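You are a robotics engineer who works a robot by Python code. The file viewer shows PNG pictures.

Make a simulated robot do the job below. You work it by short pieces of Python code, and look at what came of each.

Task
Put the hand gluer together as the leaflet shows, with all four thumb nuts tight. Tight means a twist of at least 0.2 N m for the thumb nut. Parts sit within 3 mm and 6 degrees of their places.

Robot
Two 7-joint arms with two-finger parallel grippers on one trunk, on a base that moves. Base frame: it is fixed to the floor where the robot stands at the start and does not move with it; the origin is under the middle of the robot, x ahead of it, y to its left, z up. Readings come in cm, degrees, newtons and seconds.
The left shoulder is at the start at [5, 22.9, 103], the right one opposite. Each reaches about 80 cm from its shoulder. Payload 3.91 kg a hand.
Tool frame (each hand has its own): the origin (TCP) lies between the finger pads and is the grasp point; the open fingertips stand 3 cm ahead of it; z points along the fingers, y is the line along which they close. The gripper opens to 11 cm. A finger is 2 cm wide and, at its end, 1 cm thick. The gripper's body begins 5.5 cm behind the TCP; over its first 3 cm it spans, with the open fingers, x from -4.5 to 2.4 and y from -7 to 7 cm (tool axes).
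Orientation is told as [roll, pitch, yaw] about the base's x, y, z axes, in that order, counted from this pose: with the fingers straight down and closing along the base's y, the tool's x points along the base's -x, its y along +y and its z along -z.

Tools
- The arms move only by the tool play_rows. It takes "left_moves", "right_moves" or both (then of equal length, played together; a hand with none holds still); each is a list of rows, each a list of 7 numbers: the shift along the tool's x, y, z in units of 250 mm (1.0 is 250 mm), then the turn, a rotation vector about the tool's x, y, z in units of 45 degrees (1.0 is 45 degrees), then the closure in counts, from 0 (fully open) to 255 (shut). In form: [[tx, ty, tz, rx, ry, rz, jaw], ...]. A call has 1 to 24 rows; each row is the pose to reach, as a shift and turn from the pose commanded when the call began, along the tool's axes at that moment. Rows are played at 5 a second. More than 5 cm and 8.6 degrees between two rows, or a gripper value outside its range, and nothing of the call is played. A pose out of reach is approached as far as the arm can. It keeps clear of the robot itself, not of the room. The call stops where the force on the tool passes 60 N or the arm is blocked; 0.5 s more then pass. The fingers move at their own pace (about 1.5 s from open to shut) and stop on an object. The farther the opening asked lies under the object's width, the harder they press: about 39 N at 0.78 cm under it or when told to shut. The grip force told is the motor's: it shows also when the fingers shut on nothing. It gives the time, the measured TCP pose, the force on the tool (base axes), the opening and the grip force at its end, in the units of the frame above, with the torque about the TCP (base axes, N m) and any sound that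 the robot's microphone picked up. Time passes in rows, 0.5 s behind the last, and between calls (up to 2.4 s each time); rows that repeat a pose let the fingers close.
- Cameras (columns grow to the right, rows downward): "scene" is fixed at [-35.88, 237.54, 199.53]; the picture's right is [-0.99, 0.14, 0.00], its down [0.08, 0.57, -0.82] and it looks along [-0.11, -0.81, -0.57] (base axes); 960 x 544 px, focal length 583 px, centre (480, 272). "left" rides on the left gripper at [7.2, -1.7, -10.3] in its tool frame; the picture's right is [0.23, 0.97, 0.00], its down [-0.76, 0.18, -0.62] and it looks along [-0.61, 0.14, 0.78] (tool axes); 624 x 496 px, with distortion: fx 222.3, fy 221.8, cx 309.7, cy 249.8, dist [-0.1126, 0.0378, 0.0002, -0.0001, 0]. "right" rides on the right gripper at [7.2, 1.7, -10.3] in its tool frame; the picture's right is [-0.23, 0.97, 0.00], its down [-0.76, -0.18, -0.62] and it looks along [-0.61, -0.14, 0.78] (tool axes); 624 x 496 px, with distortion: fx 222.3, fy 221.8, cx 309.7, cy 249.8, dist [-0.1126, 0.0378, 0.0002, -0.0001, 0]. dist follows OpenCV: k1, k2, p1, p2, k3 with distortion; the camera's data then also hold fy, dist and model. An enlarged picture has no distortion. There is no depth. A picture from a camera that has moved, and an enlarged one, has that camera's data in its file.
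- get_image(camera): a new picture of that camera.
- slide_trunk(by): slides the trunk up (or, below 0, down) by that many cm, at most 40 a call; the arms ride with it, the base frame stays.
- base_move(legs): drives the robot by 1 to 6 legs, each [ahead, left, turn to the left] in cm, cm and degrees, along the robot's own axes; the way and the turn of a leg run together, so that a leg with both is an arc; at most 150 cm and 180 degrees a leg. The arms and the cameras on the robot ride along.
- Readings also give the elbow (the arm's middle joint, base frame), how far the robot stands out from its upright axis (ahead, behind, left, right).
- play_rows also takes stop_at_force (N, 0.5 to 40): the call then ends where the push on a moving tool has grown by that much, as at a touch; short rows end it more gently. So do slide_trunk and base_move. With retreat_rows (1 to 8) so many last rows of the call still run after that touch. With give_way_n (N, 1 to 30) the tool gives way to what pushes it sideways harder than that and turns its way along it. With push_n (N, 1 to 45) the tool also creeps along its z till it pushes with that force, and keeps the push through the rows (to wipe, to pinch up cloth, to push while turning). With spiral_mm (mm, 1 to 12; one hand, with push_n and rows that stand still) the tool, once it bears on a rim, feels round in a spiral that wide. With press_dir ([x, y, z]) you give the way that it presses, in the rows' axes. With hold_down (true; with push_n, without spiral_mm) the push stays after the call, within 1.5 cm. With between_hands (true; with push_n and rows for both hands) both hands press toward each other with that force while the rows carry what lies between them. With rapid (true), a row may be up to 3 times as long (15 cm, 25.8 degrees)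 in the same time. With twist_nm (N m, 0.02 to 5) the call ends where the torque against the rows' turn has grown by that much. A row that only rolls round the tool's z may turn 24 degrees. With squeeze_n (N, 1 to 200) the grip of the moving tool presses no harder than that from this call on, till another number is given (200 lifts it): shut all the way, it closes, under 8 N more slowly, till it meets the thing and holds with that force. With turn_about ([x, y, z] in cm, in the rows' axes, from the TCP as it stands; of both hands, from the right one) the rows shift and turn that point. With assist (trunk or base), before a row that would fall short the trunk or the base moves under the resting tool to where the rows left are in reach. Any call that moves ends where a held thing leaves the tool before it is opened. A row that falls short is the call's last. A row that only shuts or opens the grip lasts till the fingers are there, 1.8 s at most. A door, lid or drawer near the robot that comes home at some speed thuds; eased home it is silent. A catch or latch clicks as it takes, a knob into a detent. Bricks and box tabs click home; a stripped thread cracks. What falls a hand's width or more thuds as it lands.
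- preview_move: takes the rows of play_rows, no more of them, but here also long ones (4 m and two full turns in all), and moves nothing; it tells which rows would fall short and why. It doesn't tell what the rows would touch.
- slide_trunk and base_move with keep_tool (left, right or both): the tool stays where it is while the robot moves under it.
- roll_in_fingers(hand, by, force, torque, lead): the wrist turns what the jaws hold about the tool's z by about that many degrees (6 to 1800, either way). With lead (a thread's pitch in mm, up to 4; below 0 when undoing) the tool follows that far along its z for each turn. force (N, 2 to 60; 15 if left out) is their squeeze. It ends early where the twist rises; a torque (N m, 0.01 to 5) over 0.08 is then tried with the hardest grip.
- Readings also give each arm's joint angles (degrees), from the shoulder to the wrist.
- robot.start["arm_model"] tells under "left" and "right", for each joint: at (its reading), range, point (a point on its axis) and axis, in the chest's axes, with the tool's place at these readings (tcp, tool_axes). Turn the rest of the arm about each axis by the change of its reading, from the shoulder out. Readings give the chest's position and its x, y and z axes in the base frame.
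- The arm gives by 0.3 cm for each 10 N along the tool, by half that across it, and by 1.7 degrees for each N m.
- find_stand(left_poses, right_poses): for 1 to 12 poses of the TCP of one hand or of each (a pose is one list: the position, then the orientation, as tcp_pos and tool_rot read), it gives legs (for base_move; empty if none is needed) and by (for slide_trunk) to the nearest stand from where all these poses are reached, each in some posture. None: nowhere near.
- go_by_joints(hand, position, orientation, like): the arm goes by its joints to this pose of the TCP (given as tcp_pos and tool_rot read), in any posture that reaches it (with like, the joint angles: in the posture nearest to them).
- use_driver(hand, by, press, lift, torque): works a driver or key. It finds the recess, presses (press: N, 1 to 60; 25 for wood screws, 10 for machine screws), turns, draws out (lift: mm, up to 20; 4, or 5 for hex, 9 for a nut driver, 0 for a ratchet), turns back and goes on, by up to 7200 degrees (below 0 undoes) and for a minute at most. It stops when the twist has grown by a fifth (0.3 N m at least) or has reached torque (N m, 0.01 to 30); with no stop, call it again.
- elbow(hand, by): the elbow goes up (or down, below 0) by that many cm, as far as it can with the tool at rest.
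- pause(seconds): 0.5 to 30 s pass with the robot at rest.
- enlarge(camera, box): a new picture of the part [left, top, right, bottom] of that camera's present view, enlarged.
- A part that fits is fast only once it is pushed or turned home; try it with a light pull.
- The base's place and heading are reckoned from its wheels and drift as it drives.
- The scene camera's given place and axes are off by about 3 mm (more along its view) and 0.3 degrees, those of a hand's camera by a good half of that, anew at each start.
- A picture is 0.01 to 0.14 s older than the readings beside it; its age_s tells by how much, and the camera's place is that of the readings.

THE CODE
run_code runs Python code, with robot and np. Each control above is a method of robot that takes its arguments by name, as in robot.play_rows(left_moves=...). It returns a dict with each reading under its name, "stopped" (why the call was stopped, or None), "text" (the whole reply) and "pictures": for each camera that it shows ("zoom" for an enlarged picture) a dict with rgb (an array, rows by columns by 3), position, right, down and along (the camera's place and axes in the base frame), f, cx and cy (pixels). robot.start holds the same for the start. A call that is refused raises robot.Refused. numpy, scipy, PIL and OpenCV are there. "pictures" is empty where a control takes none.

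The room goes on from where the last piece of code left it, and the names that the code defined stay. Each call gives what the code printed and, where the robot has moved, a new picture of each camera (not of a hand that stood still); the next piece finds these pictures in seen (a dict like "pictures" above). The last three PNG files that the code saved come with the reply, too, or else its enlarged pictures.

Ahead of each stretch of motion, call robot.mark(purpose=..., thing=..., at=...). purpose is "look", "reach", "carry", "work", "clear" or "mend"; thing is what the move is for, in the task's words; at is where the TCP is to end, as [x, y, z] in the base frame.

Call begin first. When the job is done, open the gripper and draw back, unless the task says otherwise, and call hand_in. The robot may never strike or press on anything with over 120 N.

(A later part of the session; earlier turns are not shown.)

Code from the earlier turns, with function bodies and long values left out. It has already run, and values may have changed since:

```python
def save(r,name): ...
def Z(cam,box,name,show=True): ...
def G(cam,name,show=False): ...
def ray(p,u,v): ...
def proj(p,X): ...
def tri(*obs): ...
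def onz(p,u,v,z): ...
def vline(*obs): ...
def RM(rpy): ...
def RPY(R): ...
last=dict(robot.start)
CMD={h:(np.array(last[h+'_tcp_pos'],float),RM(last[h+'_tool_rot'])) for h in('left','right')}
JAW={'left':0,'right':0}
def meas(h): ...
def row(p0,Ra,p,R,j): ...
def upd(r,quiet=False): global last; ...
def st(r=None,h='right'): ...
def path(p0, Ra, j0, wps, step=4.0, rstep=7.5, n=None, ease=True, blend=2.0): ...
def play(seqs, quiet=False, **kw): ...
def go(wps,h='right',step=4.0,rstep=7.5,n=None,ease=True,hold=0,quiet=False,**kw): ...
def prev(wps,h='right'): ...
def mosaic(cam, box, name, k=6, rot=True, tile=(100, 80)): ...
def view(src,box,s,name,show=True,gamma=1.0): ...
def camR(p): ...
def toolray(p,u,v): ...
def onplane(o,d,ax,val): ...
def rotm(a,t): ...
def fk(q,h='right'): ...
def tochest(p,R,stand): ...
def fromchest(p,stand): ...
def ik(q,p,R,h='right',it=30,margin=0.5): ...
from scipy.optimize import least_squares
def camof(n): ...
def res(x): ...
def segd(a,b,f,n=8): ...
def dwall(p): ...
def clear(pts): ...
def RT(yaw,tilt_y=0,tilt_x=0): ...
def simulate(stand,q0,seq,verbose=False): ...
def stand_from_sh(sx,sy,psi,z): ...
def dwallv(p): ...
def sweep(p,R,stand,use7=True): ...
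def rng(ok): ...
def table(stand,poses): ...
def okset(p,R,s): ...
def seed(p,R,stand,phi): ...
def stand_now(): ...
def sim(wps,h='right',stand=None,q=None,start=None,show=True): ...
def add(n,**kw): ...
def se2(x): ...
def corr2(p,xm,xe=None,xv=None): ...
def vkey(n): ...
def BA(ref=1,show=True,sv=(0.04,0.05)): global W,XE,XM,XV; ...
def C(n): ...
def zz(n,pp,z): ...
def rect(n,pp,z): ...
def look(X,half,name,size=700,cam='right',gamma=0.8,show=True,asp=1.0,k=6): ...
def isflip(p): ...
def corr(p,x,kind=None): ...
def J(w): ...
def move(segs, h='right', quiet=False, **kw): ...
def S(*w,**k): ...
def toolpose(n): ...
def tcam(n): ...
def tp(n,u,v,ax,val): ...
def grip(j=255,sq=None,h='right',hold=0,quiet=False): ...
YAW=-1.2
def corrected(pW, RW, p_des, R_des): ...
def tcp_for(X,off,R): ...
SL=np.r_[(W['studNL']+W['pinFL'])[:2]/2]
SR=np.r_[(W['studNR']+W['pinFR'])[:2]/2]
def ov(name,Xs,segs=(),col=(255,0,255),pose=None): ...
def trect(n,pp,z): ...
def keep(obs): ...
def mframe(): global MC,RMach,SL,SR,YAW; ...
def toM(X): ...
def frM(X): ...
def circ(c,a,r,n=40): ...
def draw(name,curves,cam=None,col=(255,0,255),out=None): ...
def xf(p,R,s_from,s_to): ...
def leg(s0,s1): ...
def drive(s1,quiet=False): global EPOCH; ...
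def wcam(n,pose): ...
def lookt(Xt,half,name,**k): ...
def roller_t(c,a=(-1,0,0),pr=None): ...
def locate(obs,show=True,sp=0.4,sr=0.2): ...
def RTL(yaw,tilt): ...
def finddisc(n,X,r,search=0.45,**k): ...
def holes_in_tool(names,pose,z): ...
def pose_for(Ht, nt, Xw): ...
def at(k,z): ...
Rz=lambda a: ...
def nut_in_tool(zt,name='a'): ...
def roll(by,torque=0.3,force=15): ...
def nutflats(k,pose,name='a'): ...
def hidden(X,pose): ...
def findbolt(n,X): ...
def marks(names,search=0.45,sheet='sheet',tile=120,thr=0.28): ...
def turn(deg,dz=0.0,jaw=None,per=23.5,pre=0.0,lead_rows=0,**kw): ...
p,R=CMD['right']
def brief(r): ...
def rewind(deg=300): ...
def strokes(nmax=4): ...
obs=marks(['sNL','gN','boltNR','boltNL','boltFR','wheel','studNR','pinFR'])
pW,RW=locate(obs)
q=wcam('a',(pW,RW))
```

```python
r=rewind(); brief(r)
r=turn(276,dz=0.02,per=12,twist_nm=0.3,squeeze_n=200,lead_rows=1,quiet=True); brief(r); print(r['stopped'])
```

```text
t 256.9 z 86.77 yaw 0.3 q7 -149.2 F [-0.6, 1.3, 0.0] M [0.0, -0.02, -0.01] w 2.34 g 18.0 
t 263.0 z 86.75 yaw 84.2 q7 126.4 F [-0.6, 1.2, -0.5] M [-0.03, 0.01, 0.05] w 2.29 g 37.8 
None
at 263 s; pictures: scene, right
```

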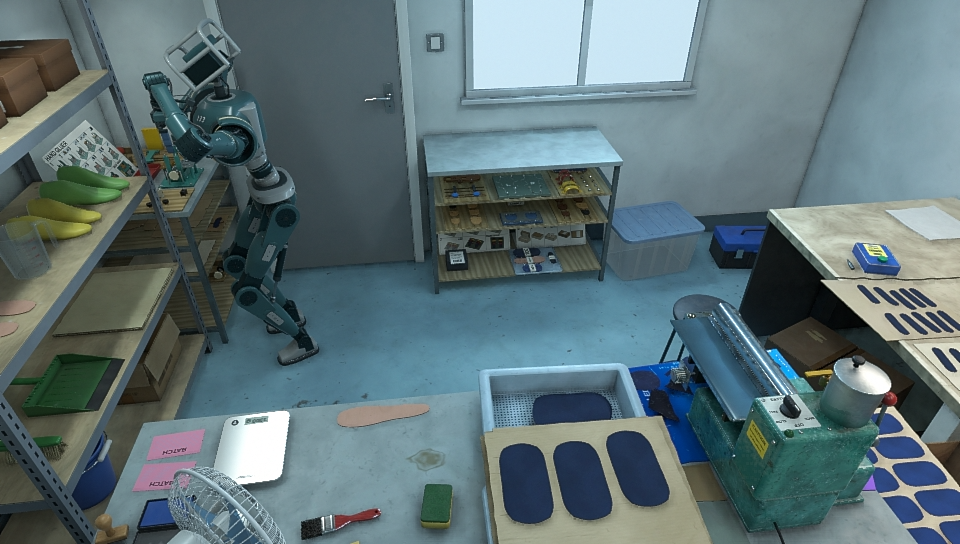

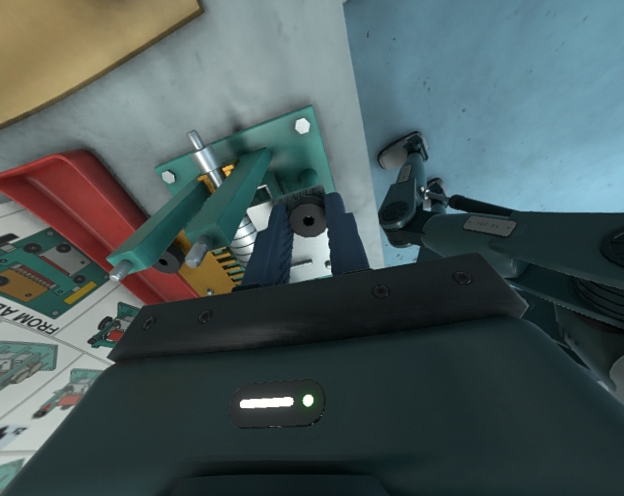

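```python
obs=marks(['sNL','gN','boltNR','boltNL','boltFR','wheel','studNR','pinFR']); pW,RW=locate(obs)
look(at('sNR',84.3),2.8,'a',size=600,gamma=0.55); q=wcam('a',(pW,RW))
draw('a',[circ(at('sNR',84.95),[0,0,1],1.29),circ(at('sNR',84.95),[0,0,1],0.335)],q)
```

```text
located [ 61.93 -34.85  86.72] [-0.12  0.09 84.28] cam [ 61.66 -34.92  86.73] cmd [ 61.84 -34.87  86.84] [-0.19 -0.12 84.  ] res [1.3 0.8 0.9 0.7 0.4] dropped []
at 263 s; pictures: sheet.png, a.png
```

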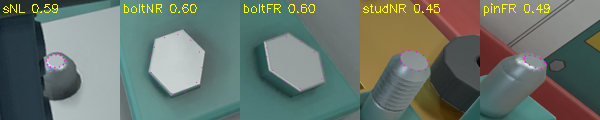

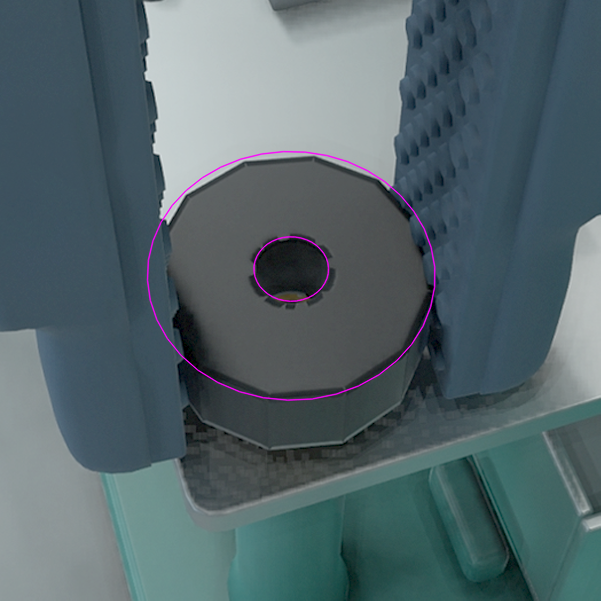

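```python
r=rewind(270); brief(r)
r=turn(276,dz=0.02,per=12,twist_nm=0.3,quiet=True); brief(r); print(r['stopped'])
```

```text
t 267.1 z 86.98 yaw -5.8 q7 -143.7 F [0.2, 2.9, 0.0] M [0.05, 0.02, 0.01] w 2.29 g 39.1 
t 269.8 z 86.97 yaw -60.3 q7 -88.5 F [-0.1, 1.1, 0.4] M [0.03, -0.04, -0.11] w 2.29 g 39.1 stopped in row 5 (right hand): the torque grew by the amount asked; the commanded pose is 
stopped in row 5 (right hand): the torque grew by the amount asked; the commanded pose is now the measured one
at 270 s; pictures: scene, right
```

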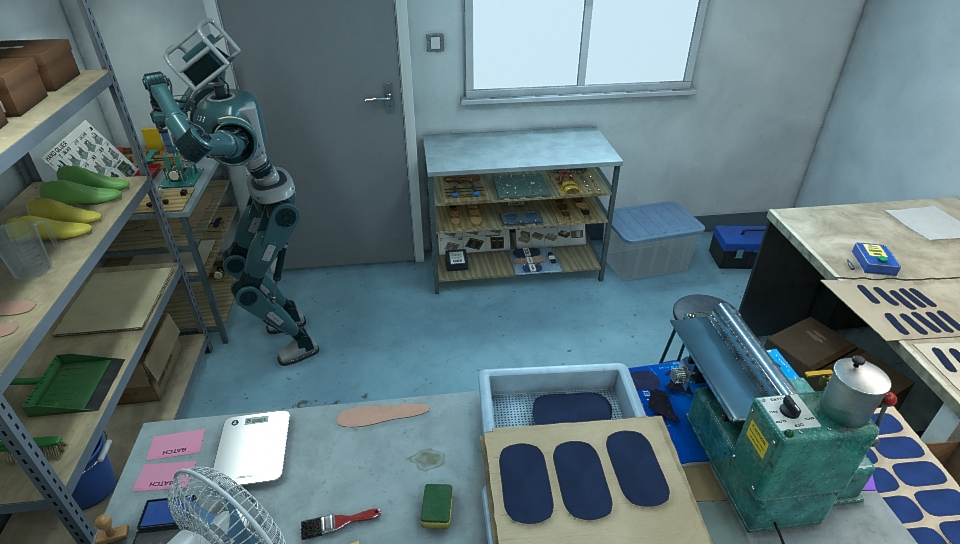

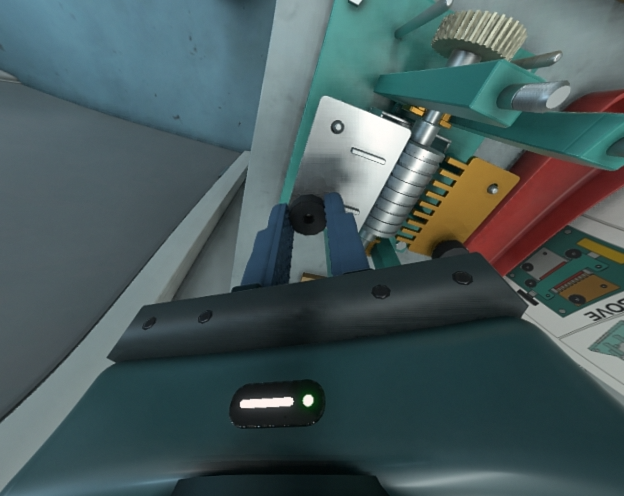

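```python
r=turn(15,per=1.0,twist_nm=0.35,quiet=True); brief(r); print(r['stopped'], r['right_tool_rot'])
```

```text
t 274.1 z 86.97 yaw -70.3 q7 -78.5 F [0.1, 1.0, 2.2] M [-0.02, 0.02, -0.1] w 2.29 g 39.3 stopped in row 12 (right hand): the torque grew by the amount asked; the commanded pose is
stopped in row 12 (right hand): the torque grew by the amount asked; the commanded pose is now the measured one [0.3, -0.2, -70.3]
at 274 s; pictures: scene, right
```

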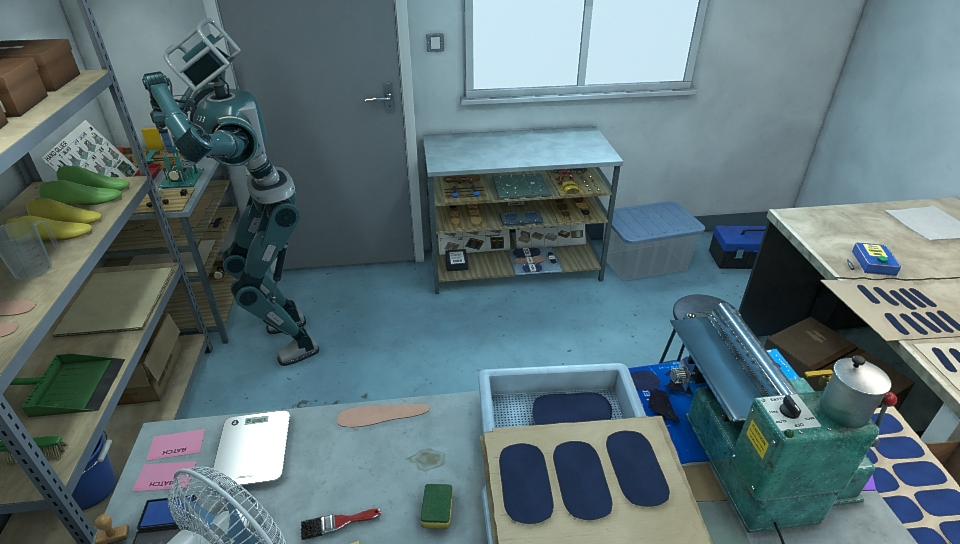

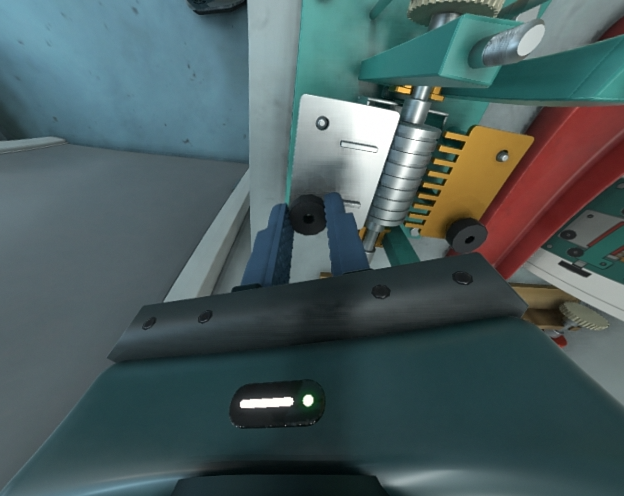

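```python
r=turn(2,per=0.7,quiet=True); brief(r)
```

```text
t 275.0 z 86.97 yaw -71.1 q7 -77.6 F [-0.9, -0.2, 3.3] M [0.0, 0.08, 0.35] w 2.29 g 38.5
at 275 s; pictures: scene
```

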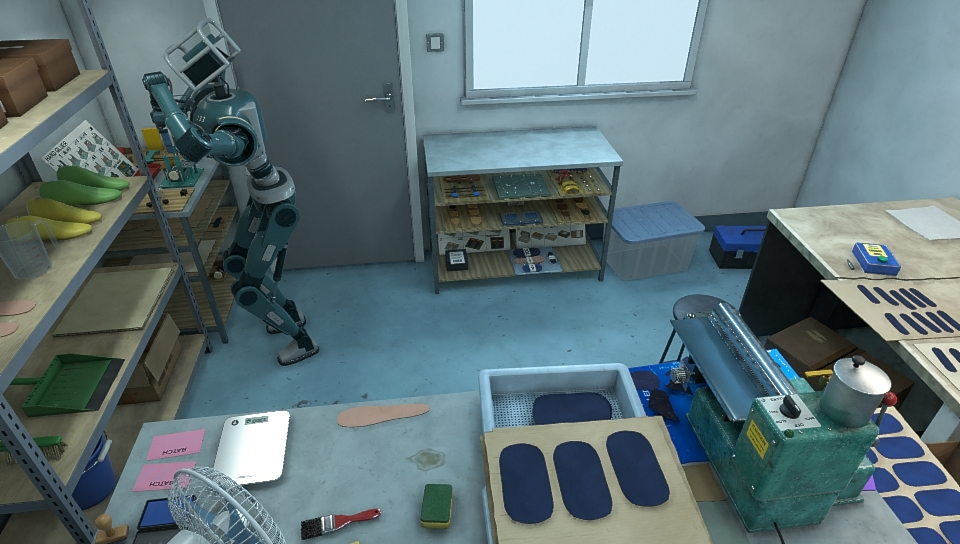

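```python
obs=marks(['sNL','sFL','studNL','pinFL','gN','boltFL']); pW,RW=locate(obs); Eo=CMD['right'][0]-pW
robot.mark(purpose="reach",thing="thumb nut on the comb",at=[73.5,-35,86.9])
p=CMD['right'][0]; Rn=RT(-80); g=at('sFR',86.9)+Eo
r=move([S(jaw=J(3.4)),S((p+[0,0,1.8],),(p+[2,0.7,2.8],Rn),(g+[-2,0.7,2.8],),(g+[0,0,1.8],),step=2.5),S((g,),n=2,ease=False)])
obs=marks(['sNL','sFL','studNL','pinFL','gF','boltFL']); pW,RW=locate(obs); print(toM(pW))
NT2=nut_in_tool(1.95)
```

```text
located [ 61.87 -34.65  86.98] [  0.12  -0.02 -70.91] cam [ 61.73 -34.7   86.93] cmd [ 61.81 -34.75  86.97] [  0.31  -0.19 -72.3 ] res [0.7 1.  0.4] dropped []
t 278.6 stop None | right [73.26, -34.96, 86.73] [-0.1, -0.1, -79.7] F [0.6, 0.5, -0.1] M [0.0, 0.0, -0.05] w 3.41 g 0.0 
   q [38.3, 101.2, -65.4, 105.8, -88.3, 62.2, -74.4] elb [48.48, -44.93, 119.78] chest [27.7, 4.69, 115.81] {}
located [ 73.42 -34.91  86.73] [ -0.09   0.06 -79.5 ] cam [ 73.35 -35.02  86.76] cmd [ 73.45 -35.09  86.89] [  0.   0. -80.] res [0.3 0.5] dropped []
[ 5.71 -2.62 86.73]
nut in tool [-0.11  0.05  1.95] 0.42
at 279 s; pictures: scene, right, sheet.png, a.png
```

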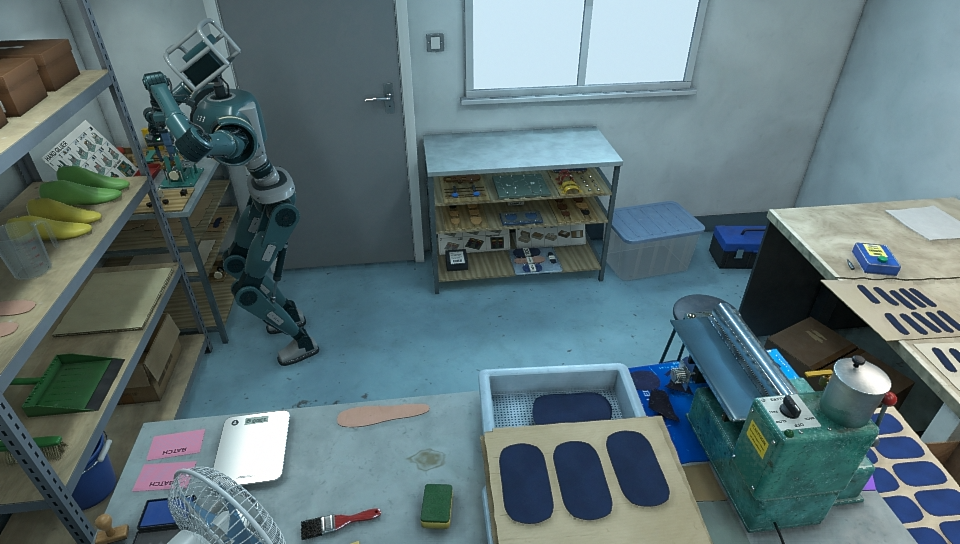

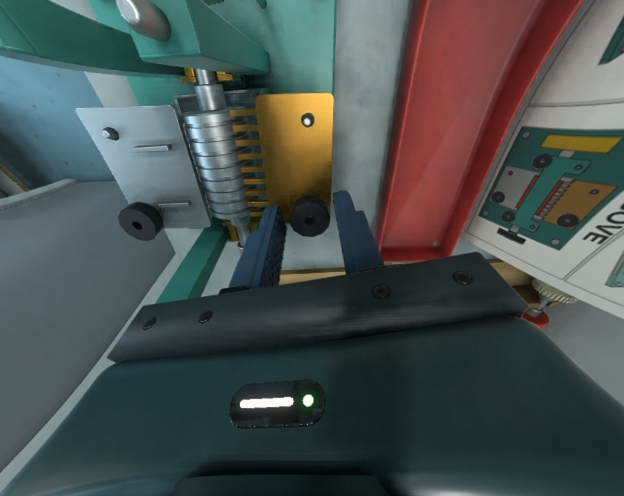

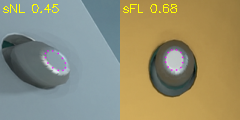

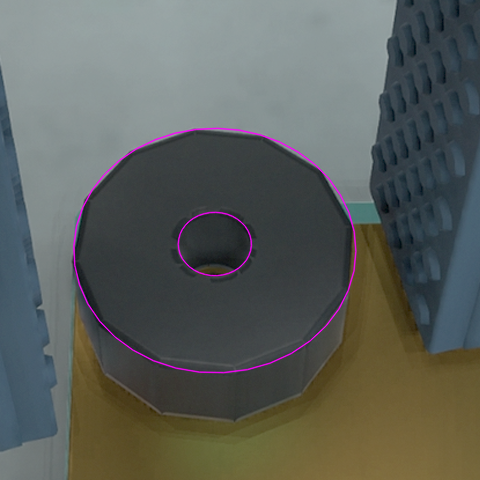

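```python
def snug(target=0.33,maxdeg=40):
    tot=0; m=last['right_moment'][2]
    while tot<maxdeg and m<target:
        d=2.0 if tot==0 else float(np.clip((target+0.03-m)/0.02,2,6))
        r=turn(d,per=1.0,quiet=True); tot+=d; m=r['right_moment'][2]; print(' +%.1f'%tot,end=' '); brief(r)
        if r['stopped']: break
robot.mark(purpose="work",thing="thumb nut on the comb",at=[73.5,-35,86.9])
r=grip(255,200,quiet=True); brief(r); snug()
```

```text
t 279.3 z 86.67 yaw -79.7 q7 -74.4 F [0.3, 0.4, 0.3] M [0.06, -0.09, -0.03] w 2.43 g 39.3 
 +2.0 t 280.0 z 86.67 yaw -81.4 q7 -72.8 F [-2.5, 1.3, -0.8] M [0.03, 0.01, 0.07] w 2.43 g 38.9 
 +8.0 t 281.5 z 86.67 yaw -87.5 q7 -66.8 F [-1.1, -1.9, -0.3] M [-0.07, 0.04, -0.1] w 2.33 g 38.9 
 +14.0 t 282.8 z 86.67 yaw -92.9 q7 -61.4 F [-0.3, 0.7, -0.4] M [0.0, 0.01, 0.22] w 2.31 g 39.4 
 +20.0 t 284.2 z 86.67 yaw -98.9 q7 -55.4 F [-0.1, -1.1, 1.7] M [0.0, 0.07, 0.29] w 2.31 g 39.3 
 +23.5 t 285.3 z 86.67 yaw -102.7 q7 -51.7 F [0.8, -0.4, -0.5] M [0.02, -0.03, 0.21] w 2.31 g 38.8 
 +29.5 t 287.0 z 86.67 yaw -108.5 q7 -45.8 F [0.8, -0.1, -0.5] M [-0.04, -0.02, 0.27] w 2.31 g 39.3 
 +34.0 t 288.2 z 86.67 yaw -112.7 q7 -41.8 F [0.8, 0.3, 0.3] M [0.02, -0.01, 0.26] w 2.31 g 39.3 
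 +39.0 t 289.5 z 86.67 yaw -118.1 q7 -36.0 F [0.4, -0.4, 0.8] M [-0.09, 0.06, 0.35] w 2.31 g 39.2
at 290 s; pictures: scene, right
```

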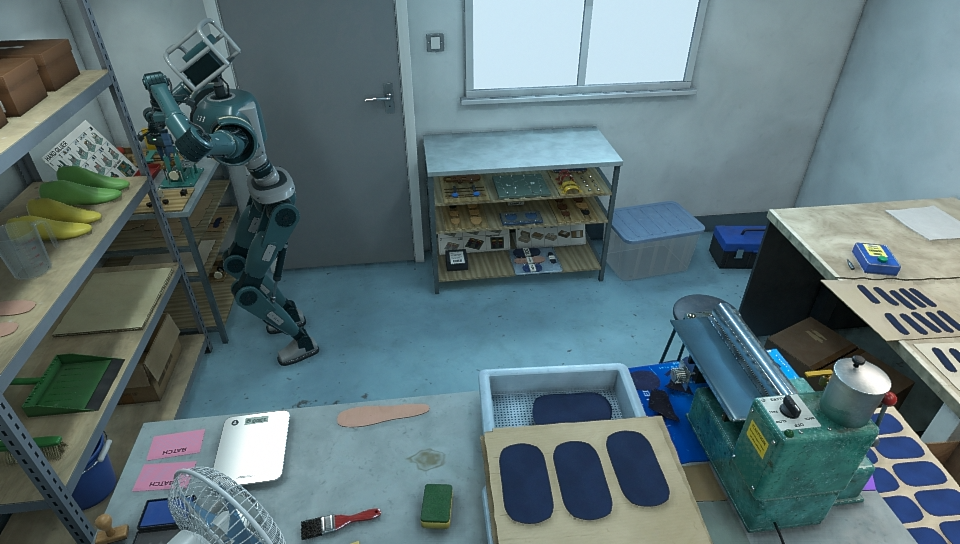

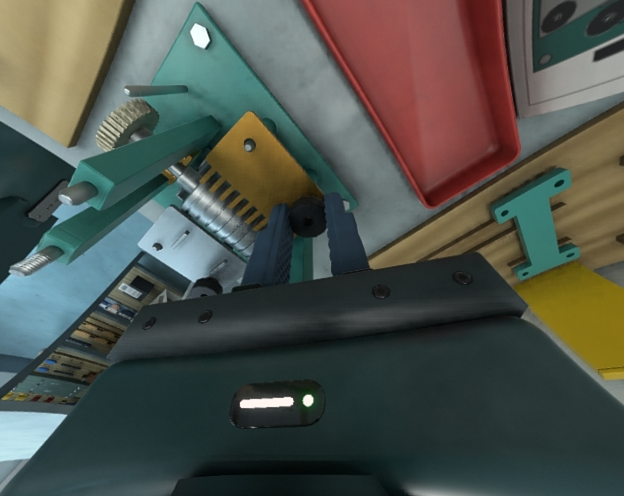

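```python
for nm,a,b in (('w1',[(590,599),(485,596),(479,757),(590,755)],[(973,753),(918,759),(924,853),(985,846)]),('w2',[(385,203),(323,169),(228,247),(286,285)],[(820,510),(780,492),(737,551),(775,572)])):
    X=np.array([tri((C('l4'),*u),(C('l3'),*v))[0] for u,v in zip(a,b)]); print(nm,X[:,2]); rect('l4',a,80.4); rect('l3',b,80.4)
for nm,n_,a in (('bF','l4',[(795,562),(780,630),(626,591),(645,523)]),('bF','l3',[(1072,697),(1069,743),(984,731),(990,687)]),('bN','l3',[(987,1133),(974,1197),(876,1163),(892,1101)])):
    print(nm,end=' '); rect(n_,a,78.8)
```

```text
w1 [81.16 80.97 80.37 81.38]
rect [ 72.11 -11.13] yaw 16.9 len 3.18 wid 2.00
rect [ 71.95 -11.15] yaw 14.0 len 3.16 wid 2.09
w2 [80.94 81.02 80.71 80.67]
rect [81.12 -2.61] yaw -20.3 len 3.25 wid 1.86
rect [81.02 -2.81] yaw -22.3 len 3.11 wid 1.83
bF rect [ 76.12 -13.66] yaw -87.6 len 3.18 wid 1.66
bF rect [ 76.02 -13.68] yaw -87.5 len 3.20 wid 1.72
bN rect [ 61.91 -12.07] yaw -95.8 len 3.19 wid 1.73
at 290 s; pictures: none, as the robot has not moved
```

```python
Eo=np.array([-0.05,-0.1,0.05]); p=CMD['right'][0]
cW=np.array([71.92,-11.13]); Rn=RT(15); pre=np.r_[cW,85.0]+Eo
w=[(p+[0,0,2.5],),(p+[3,3,4],RT(-100)),([77,-21,91.5],RT(-45)),(pre+[0.5,-1,4],RT(8)),(pre,Rn)]
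sim(w)
robot.mark(purpose="reach",thing="white bearing block",at=[71.9,-11.1,82.6])
r=move([S(jaw=J(3.3)),S(*w,step=3.5,rstep=8.3)])
obs=marks(['nut1','nut2','sprL','sprR','boltFL','boltNL','gF','gN']); pW,RW=locate(obs)
look([*cW,79.5],3,'a',size=600)
```

```text
sim clear   4.9 err  0.0 [ 39. 103. -62. 107. -86.  66. -36.] [ 48. -45. 121.]
  sim clear   5.1 err  0.0 [ 41.  96. -55. 104. -89.  75. -51.] [ 50. -45. 118.]
  sim clear   6.1 err  0.0 [ 45.  81. -51. 111. -98.  88. -87.] [ 55. -42. 112.]
  sim clear  10.6 err  0.0 [  46.   70.  -56.  121. -106.   91. -122.] [ 59. -39. 108.]
  sim clear  11.2 err  0.0 [  43.   67.  -59.  120. -111.   87. -127.] [ 59. -38. 107.]
t 294.2 stop None | right [71.68, -11.18, 84.76] [-0.1, 0.3, 15.4] F [0.0, 0.4, -0.2] M [-0.03, 0.02, 0.02] w 3.3 g 0.0 
   q [42.7, 67.2, -59.8, 119.5, -111.5, 85.9, -127.5] elb [58.97, -38.15, 106.91] chest [27.74, 4.73, 116.05] {}
located [ 71.66 -11.07  84.92] [ 0.09  0.38 15.51] cam [ 71.74 -11.23  84.93] cmd [ 71.87 -11.23  85.05] [ 0.  0. 15.] res [1.3 0.6 1.2 2.7 0.3 2.1 0.2] dropped []
at 294 s; pictures: scene, right, sheet.png, a.png
```

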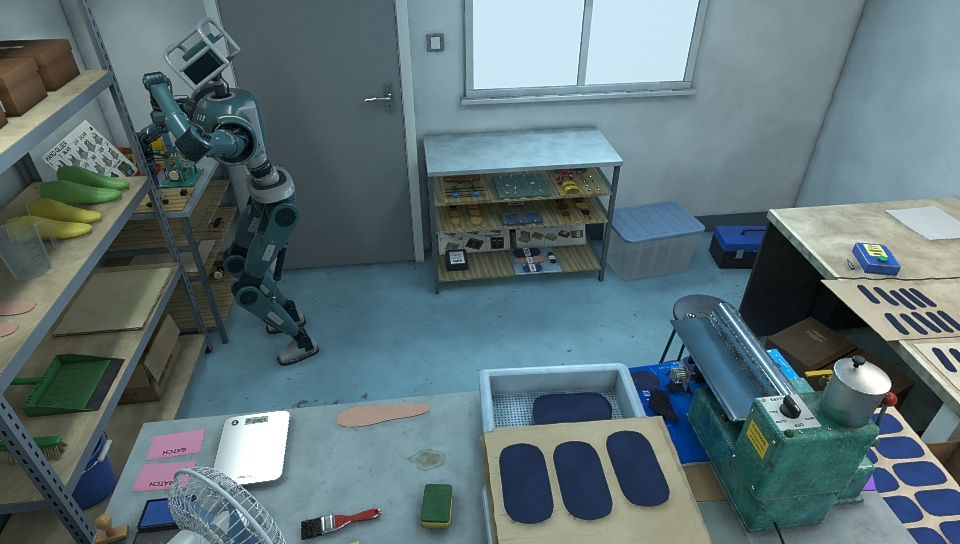

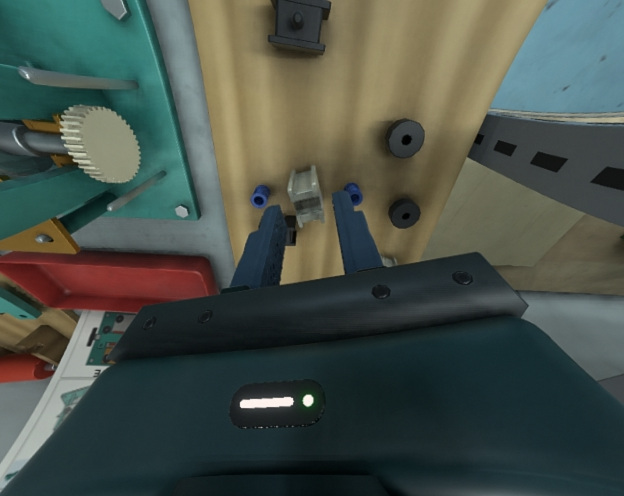

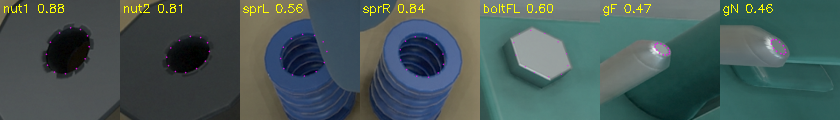

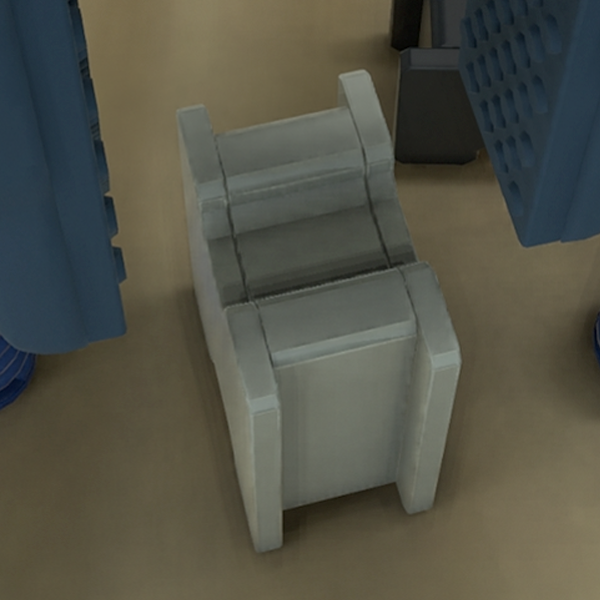

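```python
def boxfit(name,pose,top,bot=None,h0=80.7,fixh=False,zb=76.7):
    q=wcam(name,pose); sg=[(1,-1),(1,1),(-1,1),(-1,-1)]
    c0=np.mean([onz(q,*u,h0) for u in top if u],0); y0=RPY(pose[1])[2]
    def res(x):
        R=rotm([0,0,1],np.radians(x[2])); o=[]
        for s,u in zip(sg,top):
            if u: o+=list(proj(q,R@[s[0]*1.52,s[1]*0.96,0]+[x[0],x[1],x[3]-0.02])-u)
        for s,u in zip(sg,bot or []):
            if u: o+=list(proj(q,R@[s[0]*1.52,s[1]*0.96,0]+[x[0],x[1],zb+0.03])-u)
        return np.r_[o,(x[3]-h0)*(1000 if fixh else 1)]
    s=least_squares(res,[c0[0],c0[1],y0,h0]); print('box',s.x,'rms px',np.sqrt(np.mean(s.fun**2)).round(1)); return s.x
b=boxfit('a',(pW,RW),[(366,68),(177,109),(249,402),(462,352)],[None,None,(255,553),(434,510)])
HW=b[3]; Rg=RT(b[2]); gW=np.r_[b[:2],HW-1.1+3.0]
pc,Rc=corrected(pW,RW,gW,Rg)
r=move([S((pc,Rc),n=3,ease=False,hold=1)],quiet=True)
obs=marks(['nut1','nut2','sprR','boltFL','gF','gN']); pG,RGr=locate(obs)
grip(255,20); lookt([0,0,2.5],2.6,'a',size=500)
```

```text
box [ 71.86 -11.17  16.72  81.01] rms px 1.7
located [ 71.77 -11.15  82.89] [-0.09 -0.04 16.52] cam [ 71.77 -11.31  83.02] cmd [ 72.07 -11.32  83.04] [-0.08 -0.38 16.21] res [1.4 0.4 1.7 1.3 1.5] dropped []
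t 296.9 stop None | right [71.89, -11.34, 82.88] [-0.1, -0.1, 16.4] F [-0.8, -0.3, 2.5] M [-0.02, 0.06, 0.04] w 1.92 g 18.8 
   q [41.0, 66.3, -61.1, 117.7, -114.1, 83.5, -129.0] elb [58.55, -38.01, 105.94] chest [27.73, 4.72, 116.05] {}
at 297 s; pictures: scene, right, sheet.png, a.png
```

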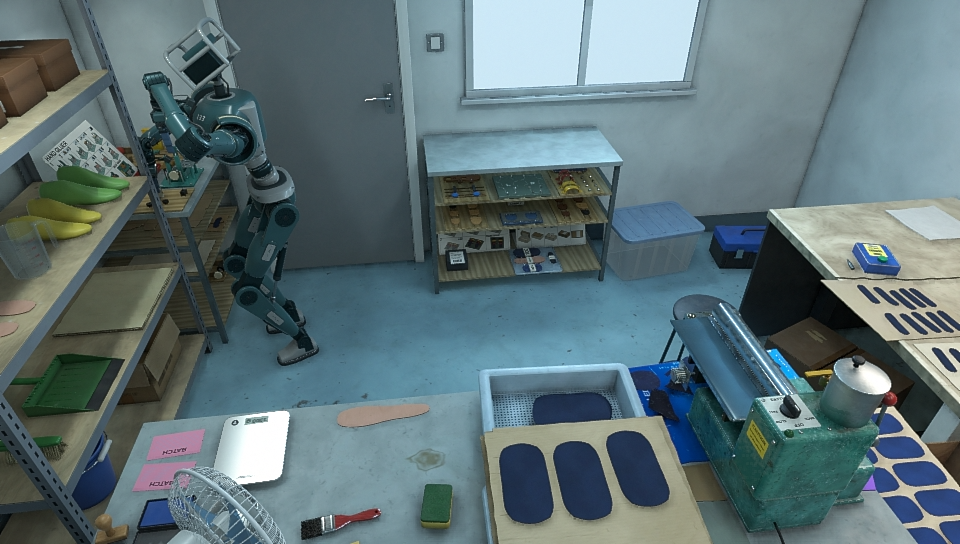

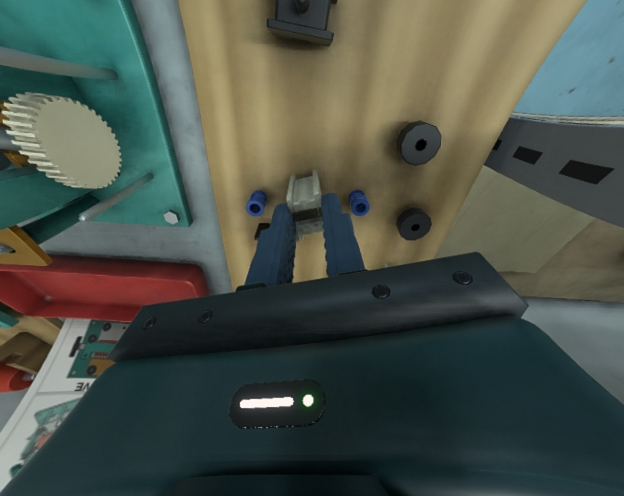

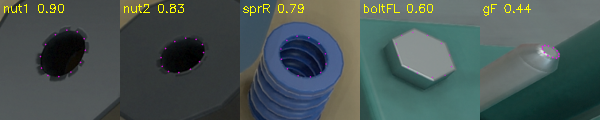

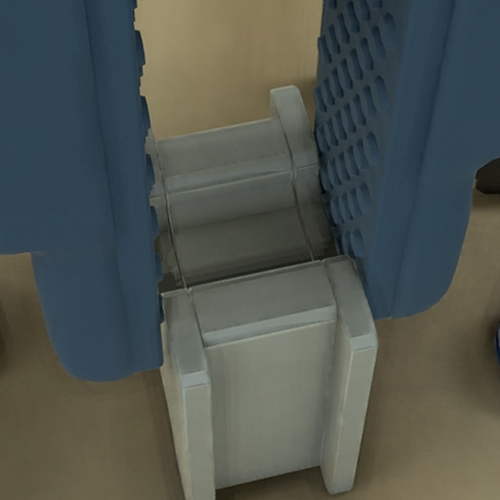

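```python
b2=boxfit('a',(pG,RGr),[(295,85),None,(181,376),(379,337)],[None,None,None,(354,489)],h0=HW,fixh=True)
offB=RGr.T@(np.r_[b2[:2],76.7]-pG); print(offB); Rd=RT(YAW)
Eo=np.array([0.0,-0.05,0.0]); pt=tcp_for([*SL,89.85],offB,Rd)+Eo; p=CMD['right'][0]
w=[(p+[0,0,4],),([70.5,-16,95],RT(8)),([pt[0]+0.2,pt[1]+3,98.0],Rd),(pt+[0,0,1.3],)]
sim(w)
robot.mark(purpose="carry",thing="white bearing block",at=[67.8,-26.4,87.5])
r=move([S(*w,step=3.5),S((pt,),n=2,ease=False)])
obs=marks(['studNL','studNR','pinFR','sNL','gN','gF','boltNL','boltFL']); pW,RW=locate(obs); print('block',toM(pW+RW@offB))
look([67.2,-26.4,90.5],3.0,'a',size=500)
```

```text
box [ 71.73 -11.18  17.03  81.01] rms px 2.8
[ 0.05 -0.01  6.19]
  sim clear  11.3 err  0.0 [  45.   68.  -58.  121. -109.   88. -128.] [ 59. -38. 108.]
  sim clear  10.2 err  0.0 [  49.   81.  -51.  128.  -95.   92. -124.] [ 55. -42. 113.]
  sim clear   4.8 err  0.0 [  48.  102.  -51.  130.  -85.   83. -129.] [ 48. -45. 120.]
  sim clear   4.6 err  0.0 [  48.  108.  -55.  129.  -84.   78. -135.] [ 45. -45. 122.]
t 299.5 stop None | right [67.87, -26.65, 95.78] [-0.1, 0.3, -0.5] F [-0.3, -0.5, 0.1] M [-0.01, 0.06, 0.0] w 1.92 g 19.1 
   q [49.3, 107.0, -58.7, 128.6, -86.2, 77.2, -135.6] elb [45.36, -45.39, 121.81] chest [27.83, 4.75, 115.87] {}
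located [ 67.92 -26.43  95.78] [-0.12  0.34 -0.39] cam [ 67.9  -26.54  95.8 ] cmd [ 67.94 -26.43  96.04] [ 0.    0.   -1.12] res [0.9 0.3 0.4 0.8 1.3 0.4 0.6 0.2] dropped []
block [-0.05  5.73 89.59]
at 300 s; pictures: scene, right, sheet.png, a.png
```

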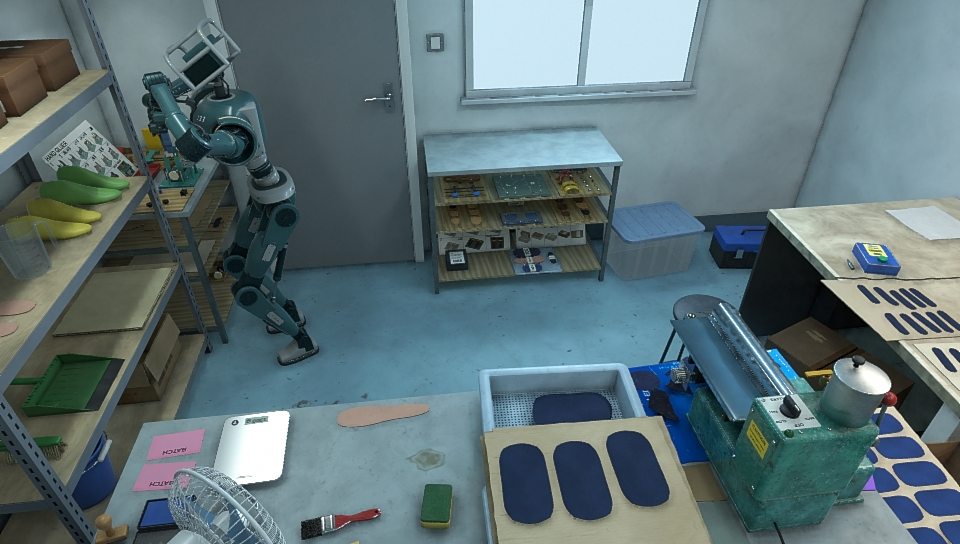

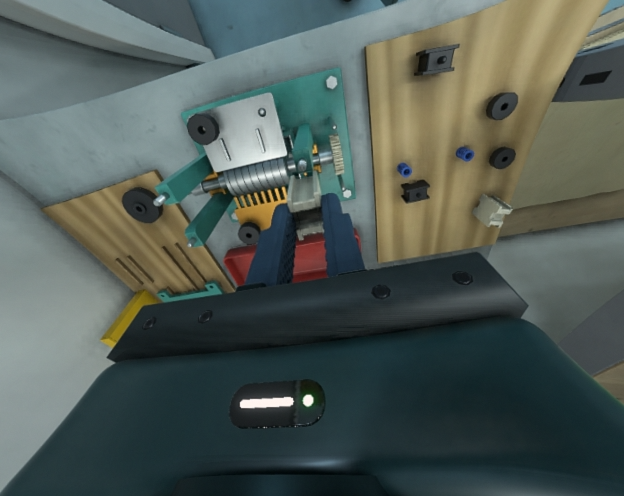

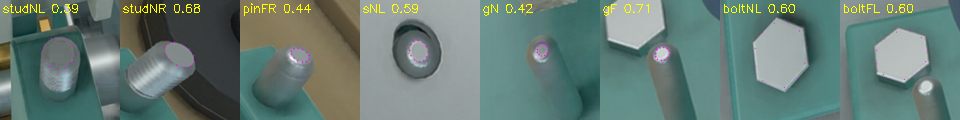

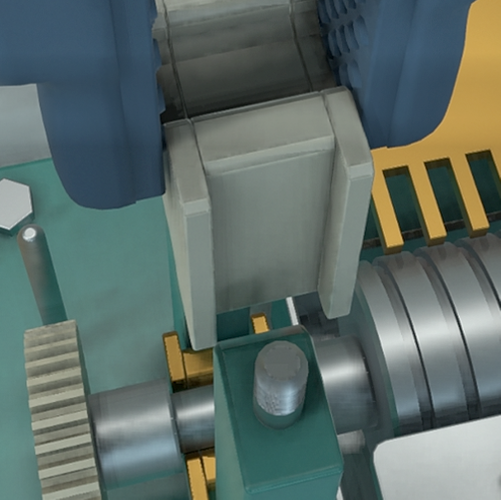

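```python
bc=np.array([tp('a',u,v,2,6.16) for u,v in((192,349),(351,314))]); print(bc)
offB=np.array([bc[:,0].mean()-1.52,bc[:,1].mean(),6.19]); print(offB,toM(pW+RW@offB))
pc,Rc=corrected(pW,RW,tcp_for([*SL,89.5],offB,Rd),Rd)
r=move([S((pc,Rc),n=1,hold=1),S((pc+[0,0,-0.8],),n=2,ease=False),S((pc+[0,0,-7.0],),step=1.0,ease=False),S((pc+[0,0,-8.5],),step=0.3,ease=False)],stop_at_force=7)
obs=marks(['studNL','studNR','pinFR','sNL','gN','gF','boltNL','boltFL']); pW,RW=locate(obs); print('block',toM(pW+RW@offB))
```

```text
[[ 1.5   0.94  6.16]
 [ 1.53 -1.05  6.16]]
[-0.01 -0.05  6.19] [ 0.01  5.69 89.59]
t 304.1 stop None | right [67.84, -26.4, 87.42] [0.1, -0.1, -1.6] F [0.1, -3.7, 1.3] M [-0.08, 0.02, 0.07] w 1.92 g 18.8 
   q [41.8, 101.6, -67.8, 126.0, -98.3, 64.3, -130.7] elb [47.89, -44.91, 119.68] chest [27.81, 4.73, 115.88] {}
located [ 67.83 -26.29  87.45] [ 0.03 -0.06 -1.46] cam [ 67.8  -26.33  87.54] cmd [ 67.9  -26.33  87.45] [ 0.12 -0.34 -1.86] res [0.3 0.3 1.1 1.  0.9] dropped []
block [-0.05  5.84 81.26]
at 304 s; pictures: scene, right, sheet.png
```

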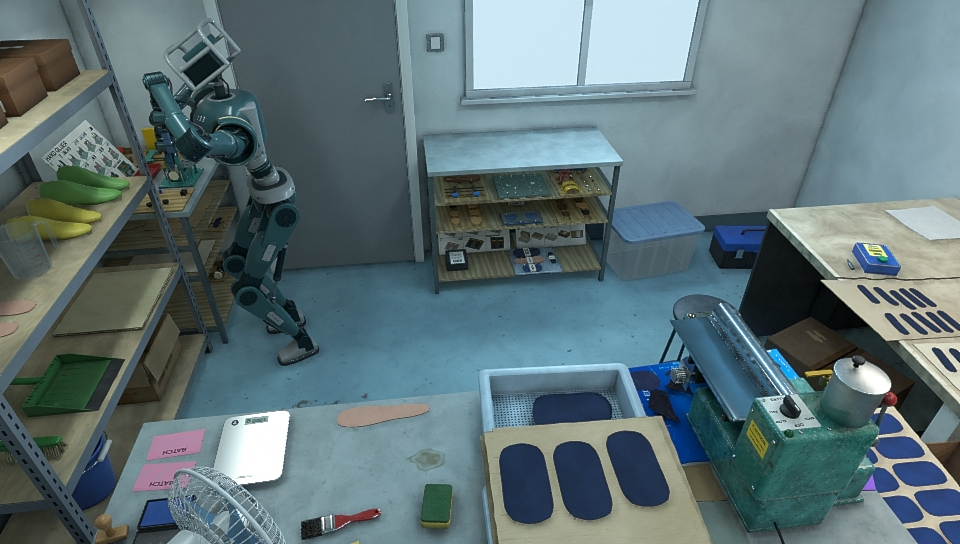

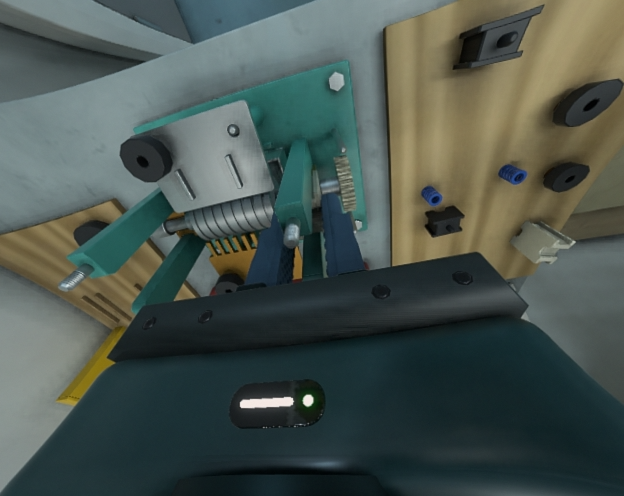

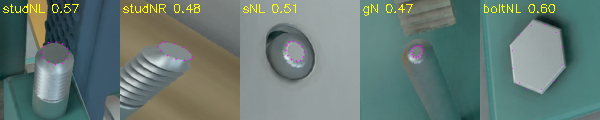

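```python
def line3(a,b):
    ns=[];ds=[]
    for n,u1,u2 in(a,b):
        o,d1=ray(C(n),*u1); _,d2=ray(C(n),*u2); nn=np.cross(d1,d2); nn/=np.linalg.norm(nn); ns.append(nn); ds.append(nn@o)
    return [np.linalg.solve(np.array(ns+[[1,0,0]]),ds+[x]) for x in(70,90)]
print(line3(('l3',(636,66),(390,645)),('pl1',(365,58),(2,430))),line3(('l3',(686,60),(432,690)),('pl1',(450,72),(2,610))))
Eo=CMD['right'][0]-pW; p=CMD['right'][0]
cW=np.array([80.85,-2.9]); Rn=RT(-21.5); pre=np.r_[cW,85.2]+Eo
w=[(p+[0,0,6],),(p+[1,3,7.5],RT(-4)),([78,-8,92],RT(-18)),(pre+[0,-0.3,3],Rn),(pre,)]
sim(w)
```

```text
[array([70.  ,  4.58, 94.89]), array([90.  ,  4.37, 94.69])] [array([70.  ,  4.62, 90.67]), array([90.  ,  4.25, 90.53])]
  sim clear   4.6 err  0.0 [  47.  106.  -61.  129.  -90.   72. -133.] [ 46. -45. 121.]
  sim clear   5.1 err  0.0 [  48.  100.  -56.  129.  -90.   80. -125.] [ 49. -45. 119.]
  sim clear   7.1 err  0.0 [  55.   57.  -54.  109. -106.  100.  -98.] [ 63. -34. 106.]
  sim clear   3.2 err  0.0 [  55.   46.  -58.   97. -112.   98.  -96.] [ 65. -29. 104.]
  sim clear   2.9 err  0.0 [  53.   45.  -60.   95. -115.   94.  -97.] [ 65. -28. 103.]
at 304 s; pictures: none, as the robot has not moved
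```

```python
robot.mark(purpose="reach",thing="second white bearing block",at=[80.9,-2.9,82.9])
pre=pre+[0,-0.1,0]; w[3]=(pre+[0,-0.4,3],Rn); w[4]=(pre,)
r=move([S(jaw=J(3.2)),S(*w,step=3.5)])
obs=marks(['nut1','nut2','sprL','sprR','boltFL','gF']); pW,RW=locate(obs)
look([*cW,79.5],3,'a',size=500)
```

```text
t 307.7 stop None | right [80.63, -2.82, 84.97] [-0.1, 0.0, -21.1] F [-0.4, 0.1, -0.2] M [-0.01, 0.0, 0.01] w 3.21 g 0.1 
   q [54.6, 45.8, -61.9, 95.4, -113.6, 93.3, -96.4] elb [65.4, -28.72, 102.86] chest [27.7, 4.61, 115.71] {}
located [80.58 -2.69 85.18] [  0.08   0.22 -20.91] cam [80.78 -2.92 85.1 ] cmd [80.92 -3.03 85.2 ] [  0.    0.  -21.5] res [1.1 1.5 0.9 1. ] dropped ['sprL', 'sprR']
at 308 s; pictures: scene, right, sheet.png, a.png
```

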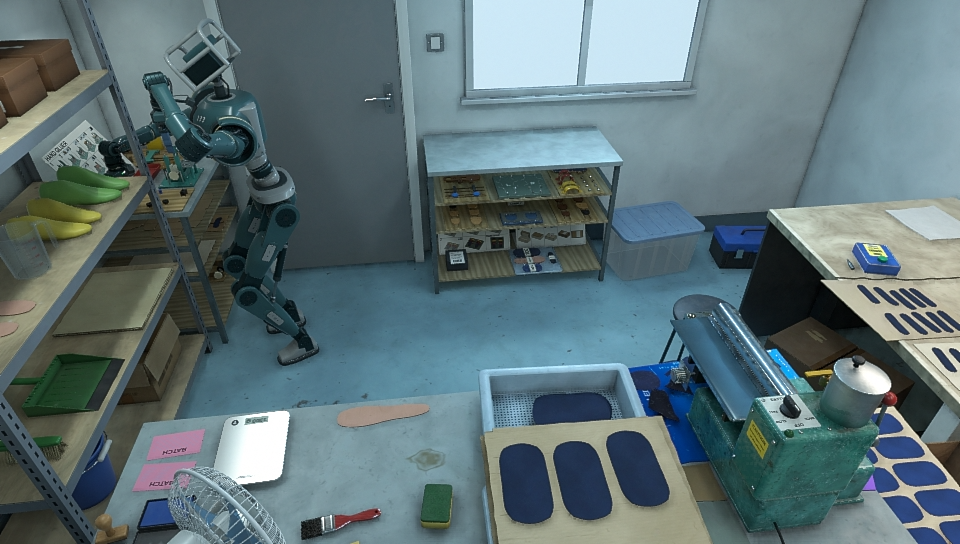

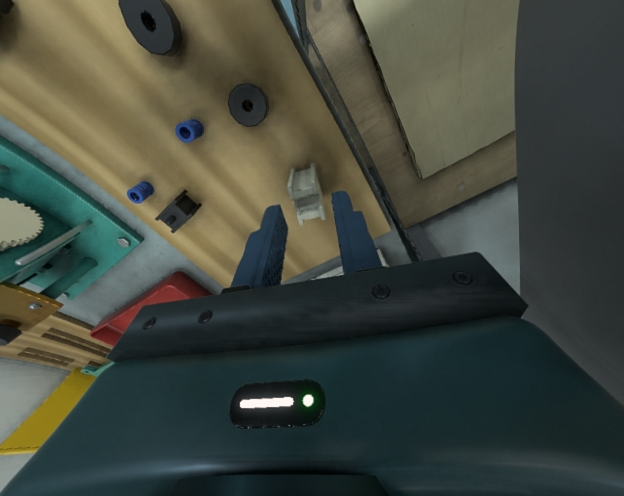

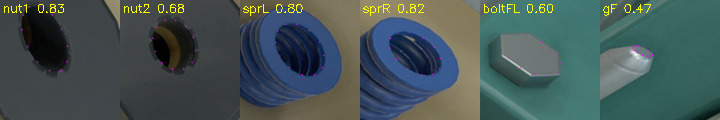

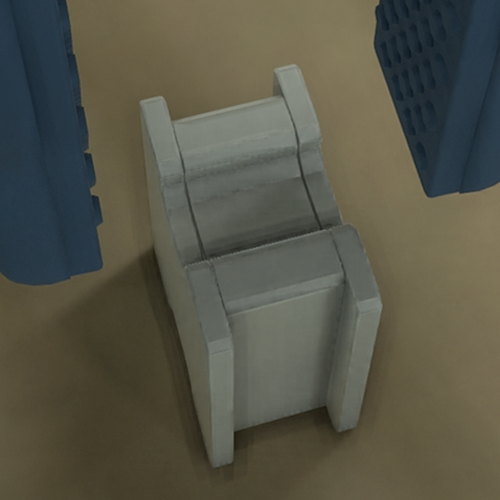

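```python
keep(obs)
b=boxfit('a',(pW,RW),[(298,63),(139,99),(207,345),(383,299)],[None,None,(211,468),(357,427)],h0=HW)
Rg=RT(b[2]); gW=np.r_[b[:2],b[3]-1.1+3.0]
pc,Rc=corrected(pW,RW,gW,Rg)
r=move([S((pc,Rc),n=3,ease=False,hold=1)],quiet=True,stop_at_force=8); print(r['stopped'])
obs=marks(['nut1','nut2','sprL','sprR','boltFL','gF']); keep(obs); pG,RGr=locate(obs)
grip(255,20)
offB=RGr.T@(np.r_[b[:2],76.7]-pG); offB[1]=-0.03; offB[2]=pG[2]-b[3]+4.31; print(offB)
Eo=np.array([0.0,-0.05,0.15]); pt=tcp_for([*SR,89.85],offB,Rd)+Eo; p=CMD['right'][0]
w=[(p+[0,-0.4,3],),([79,-9,92],RT(-17)),([74,-22,98.2],RT(-9)),([pt[0]+0.3,pt[1]+2.5,98.3],Rd),(pt+[0,0,1.3],)]
sim(w)
robot.mark(purpose="carry",thing="second white bearing block",at=[67.6,-38,87.5])
r=move([S(*w,step=3.5),S((pt,),n=2,ease=False)])
obs=marks(['studNL','studNR','pinFL','sNL','sFL','boltNR','boltNL']); pW,RW=locate(obs); print('block',toM(pW+RW@offB))
look([66.9,-38,90.5],3.0,'a',size=500)
```

```text
box [ 80.62  -2.85 -18.41  81.02] rms px 1.4
None
located [80.7  -2.86 82.96] [ -0.21   0.17 -18.85] cam [80.68 -3.02 82.87] cmd [80.96 -3.2  82.94] [ -0.08  -0.22 -19.  ] res [0.5 1.6 1. ] dropped ['nut2']
t 310.2 stop None | right [80.51, -3.05, 82.91] [-0.1, 0.1, -18.7] F [-0.2, 0.7, 0.1] M [-0.01, 0.02, 0.02] w 1.95 g 19.4 
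   q [52.9, 45.6, -63.2, 93.9, -114.9, 90.4, -99.6] elb [64.92, -28.74, 102.97] chest [27.71, 4.62, 115.71] {}
[ 0.06 -0.03  6.25]
  sim clear   3.5 err  0.0 [  55.   47.  -62.   96. -113.   94.  -99.] [ 65. -29. 104.]
  sim clear   5.4 err  0.0 [  57.   59.  -57.  107. -105.   99. -101.] [ 63. -34. 107.]
  sim clear   7.8 err  0.0 [  54.   88.  -50.  119.  -89.   94. -121.] [ 53. -43. 115.]
  sim clear   4.4 err  0.0 [  52.  118.  -63.  119.  -79.   76. -156.] [ 40. -45. 124.]
  sim clear   4.8 err  0.0 [  52.  120.  -66.  116.  -78.   73. -161.] [ 40. -45. 125.]
t 313.8 stop None | right [67.77, -38.04, 96.17] [0.0, 0.0, -0.8] F [0.4, -0.8, 0.1] M [-0.02, -0.04, -0.04] w 1.95 g 18.8 
   q [51.7, 118.9, -68.4, 115.9, -79.3, 71.0, -161.1] elb [40.0, -45.14, 124.6] chest [27.71, 4.62, 115.71] {}
located [ 67.81 -37.85  96.17] [-0.07  0.13 -0.69] cam [ 67.65 -37.89  96.19] cmd [ 67.72 -38.    96.25] [ 0.    0.   -1.12] res [0.5 0.4 0.4 1.7 0.5 0.1 0.3] dropped []
block [ 0.08 -5.71 89.93]
at 314 s; pictures: scene, right, sheet.png, a.png
```

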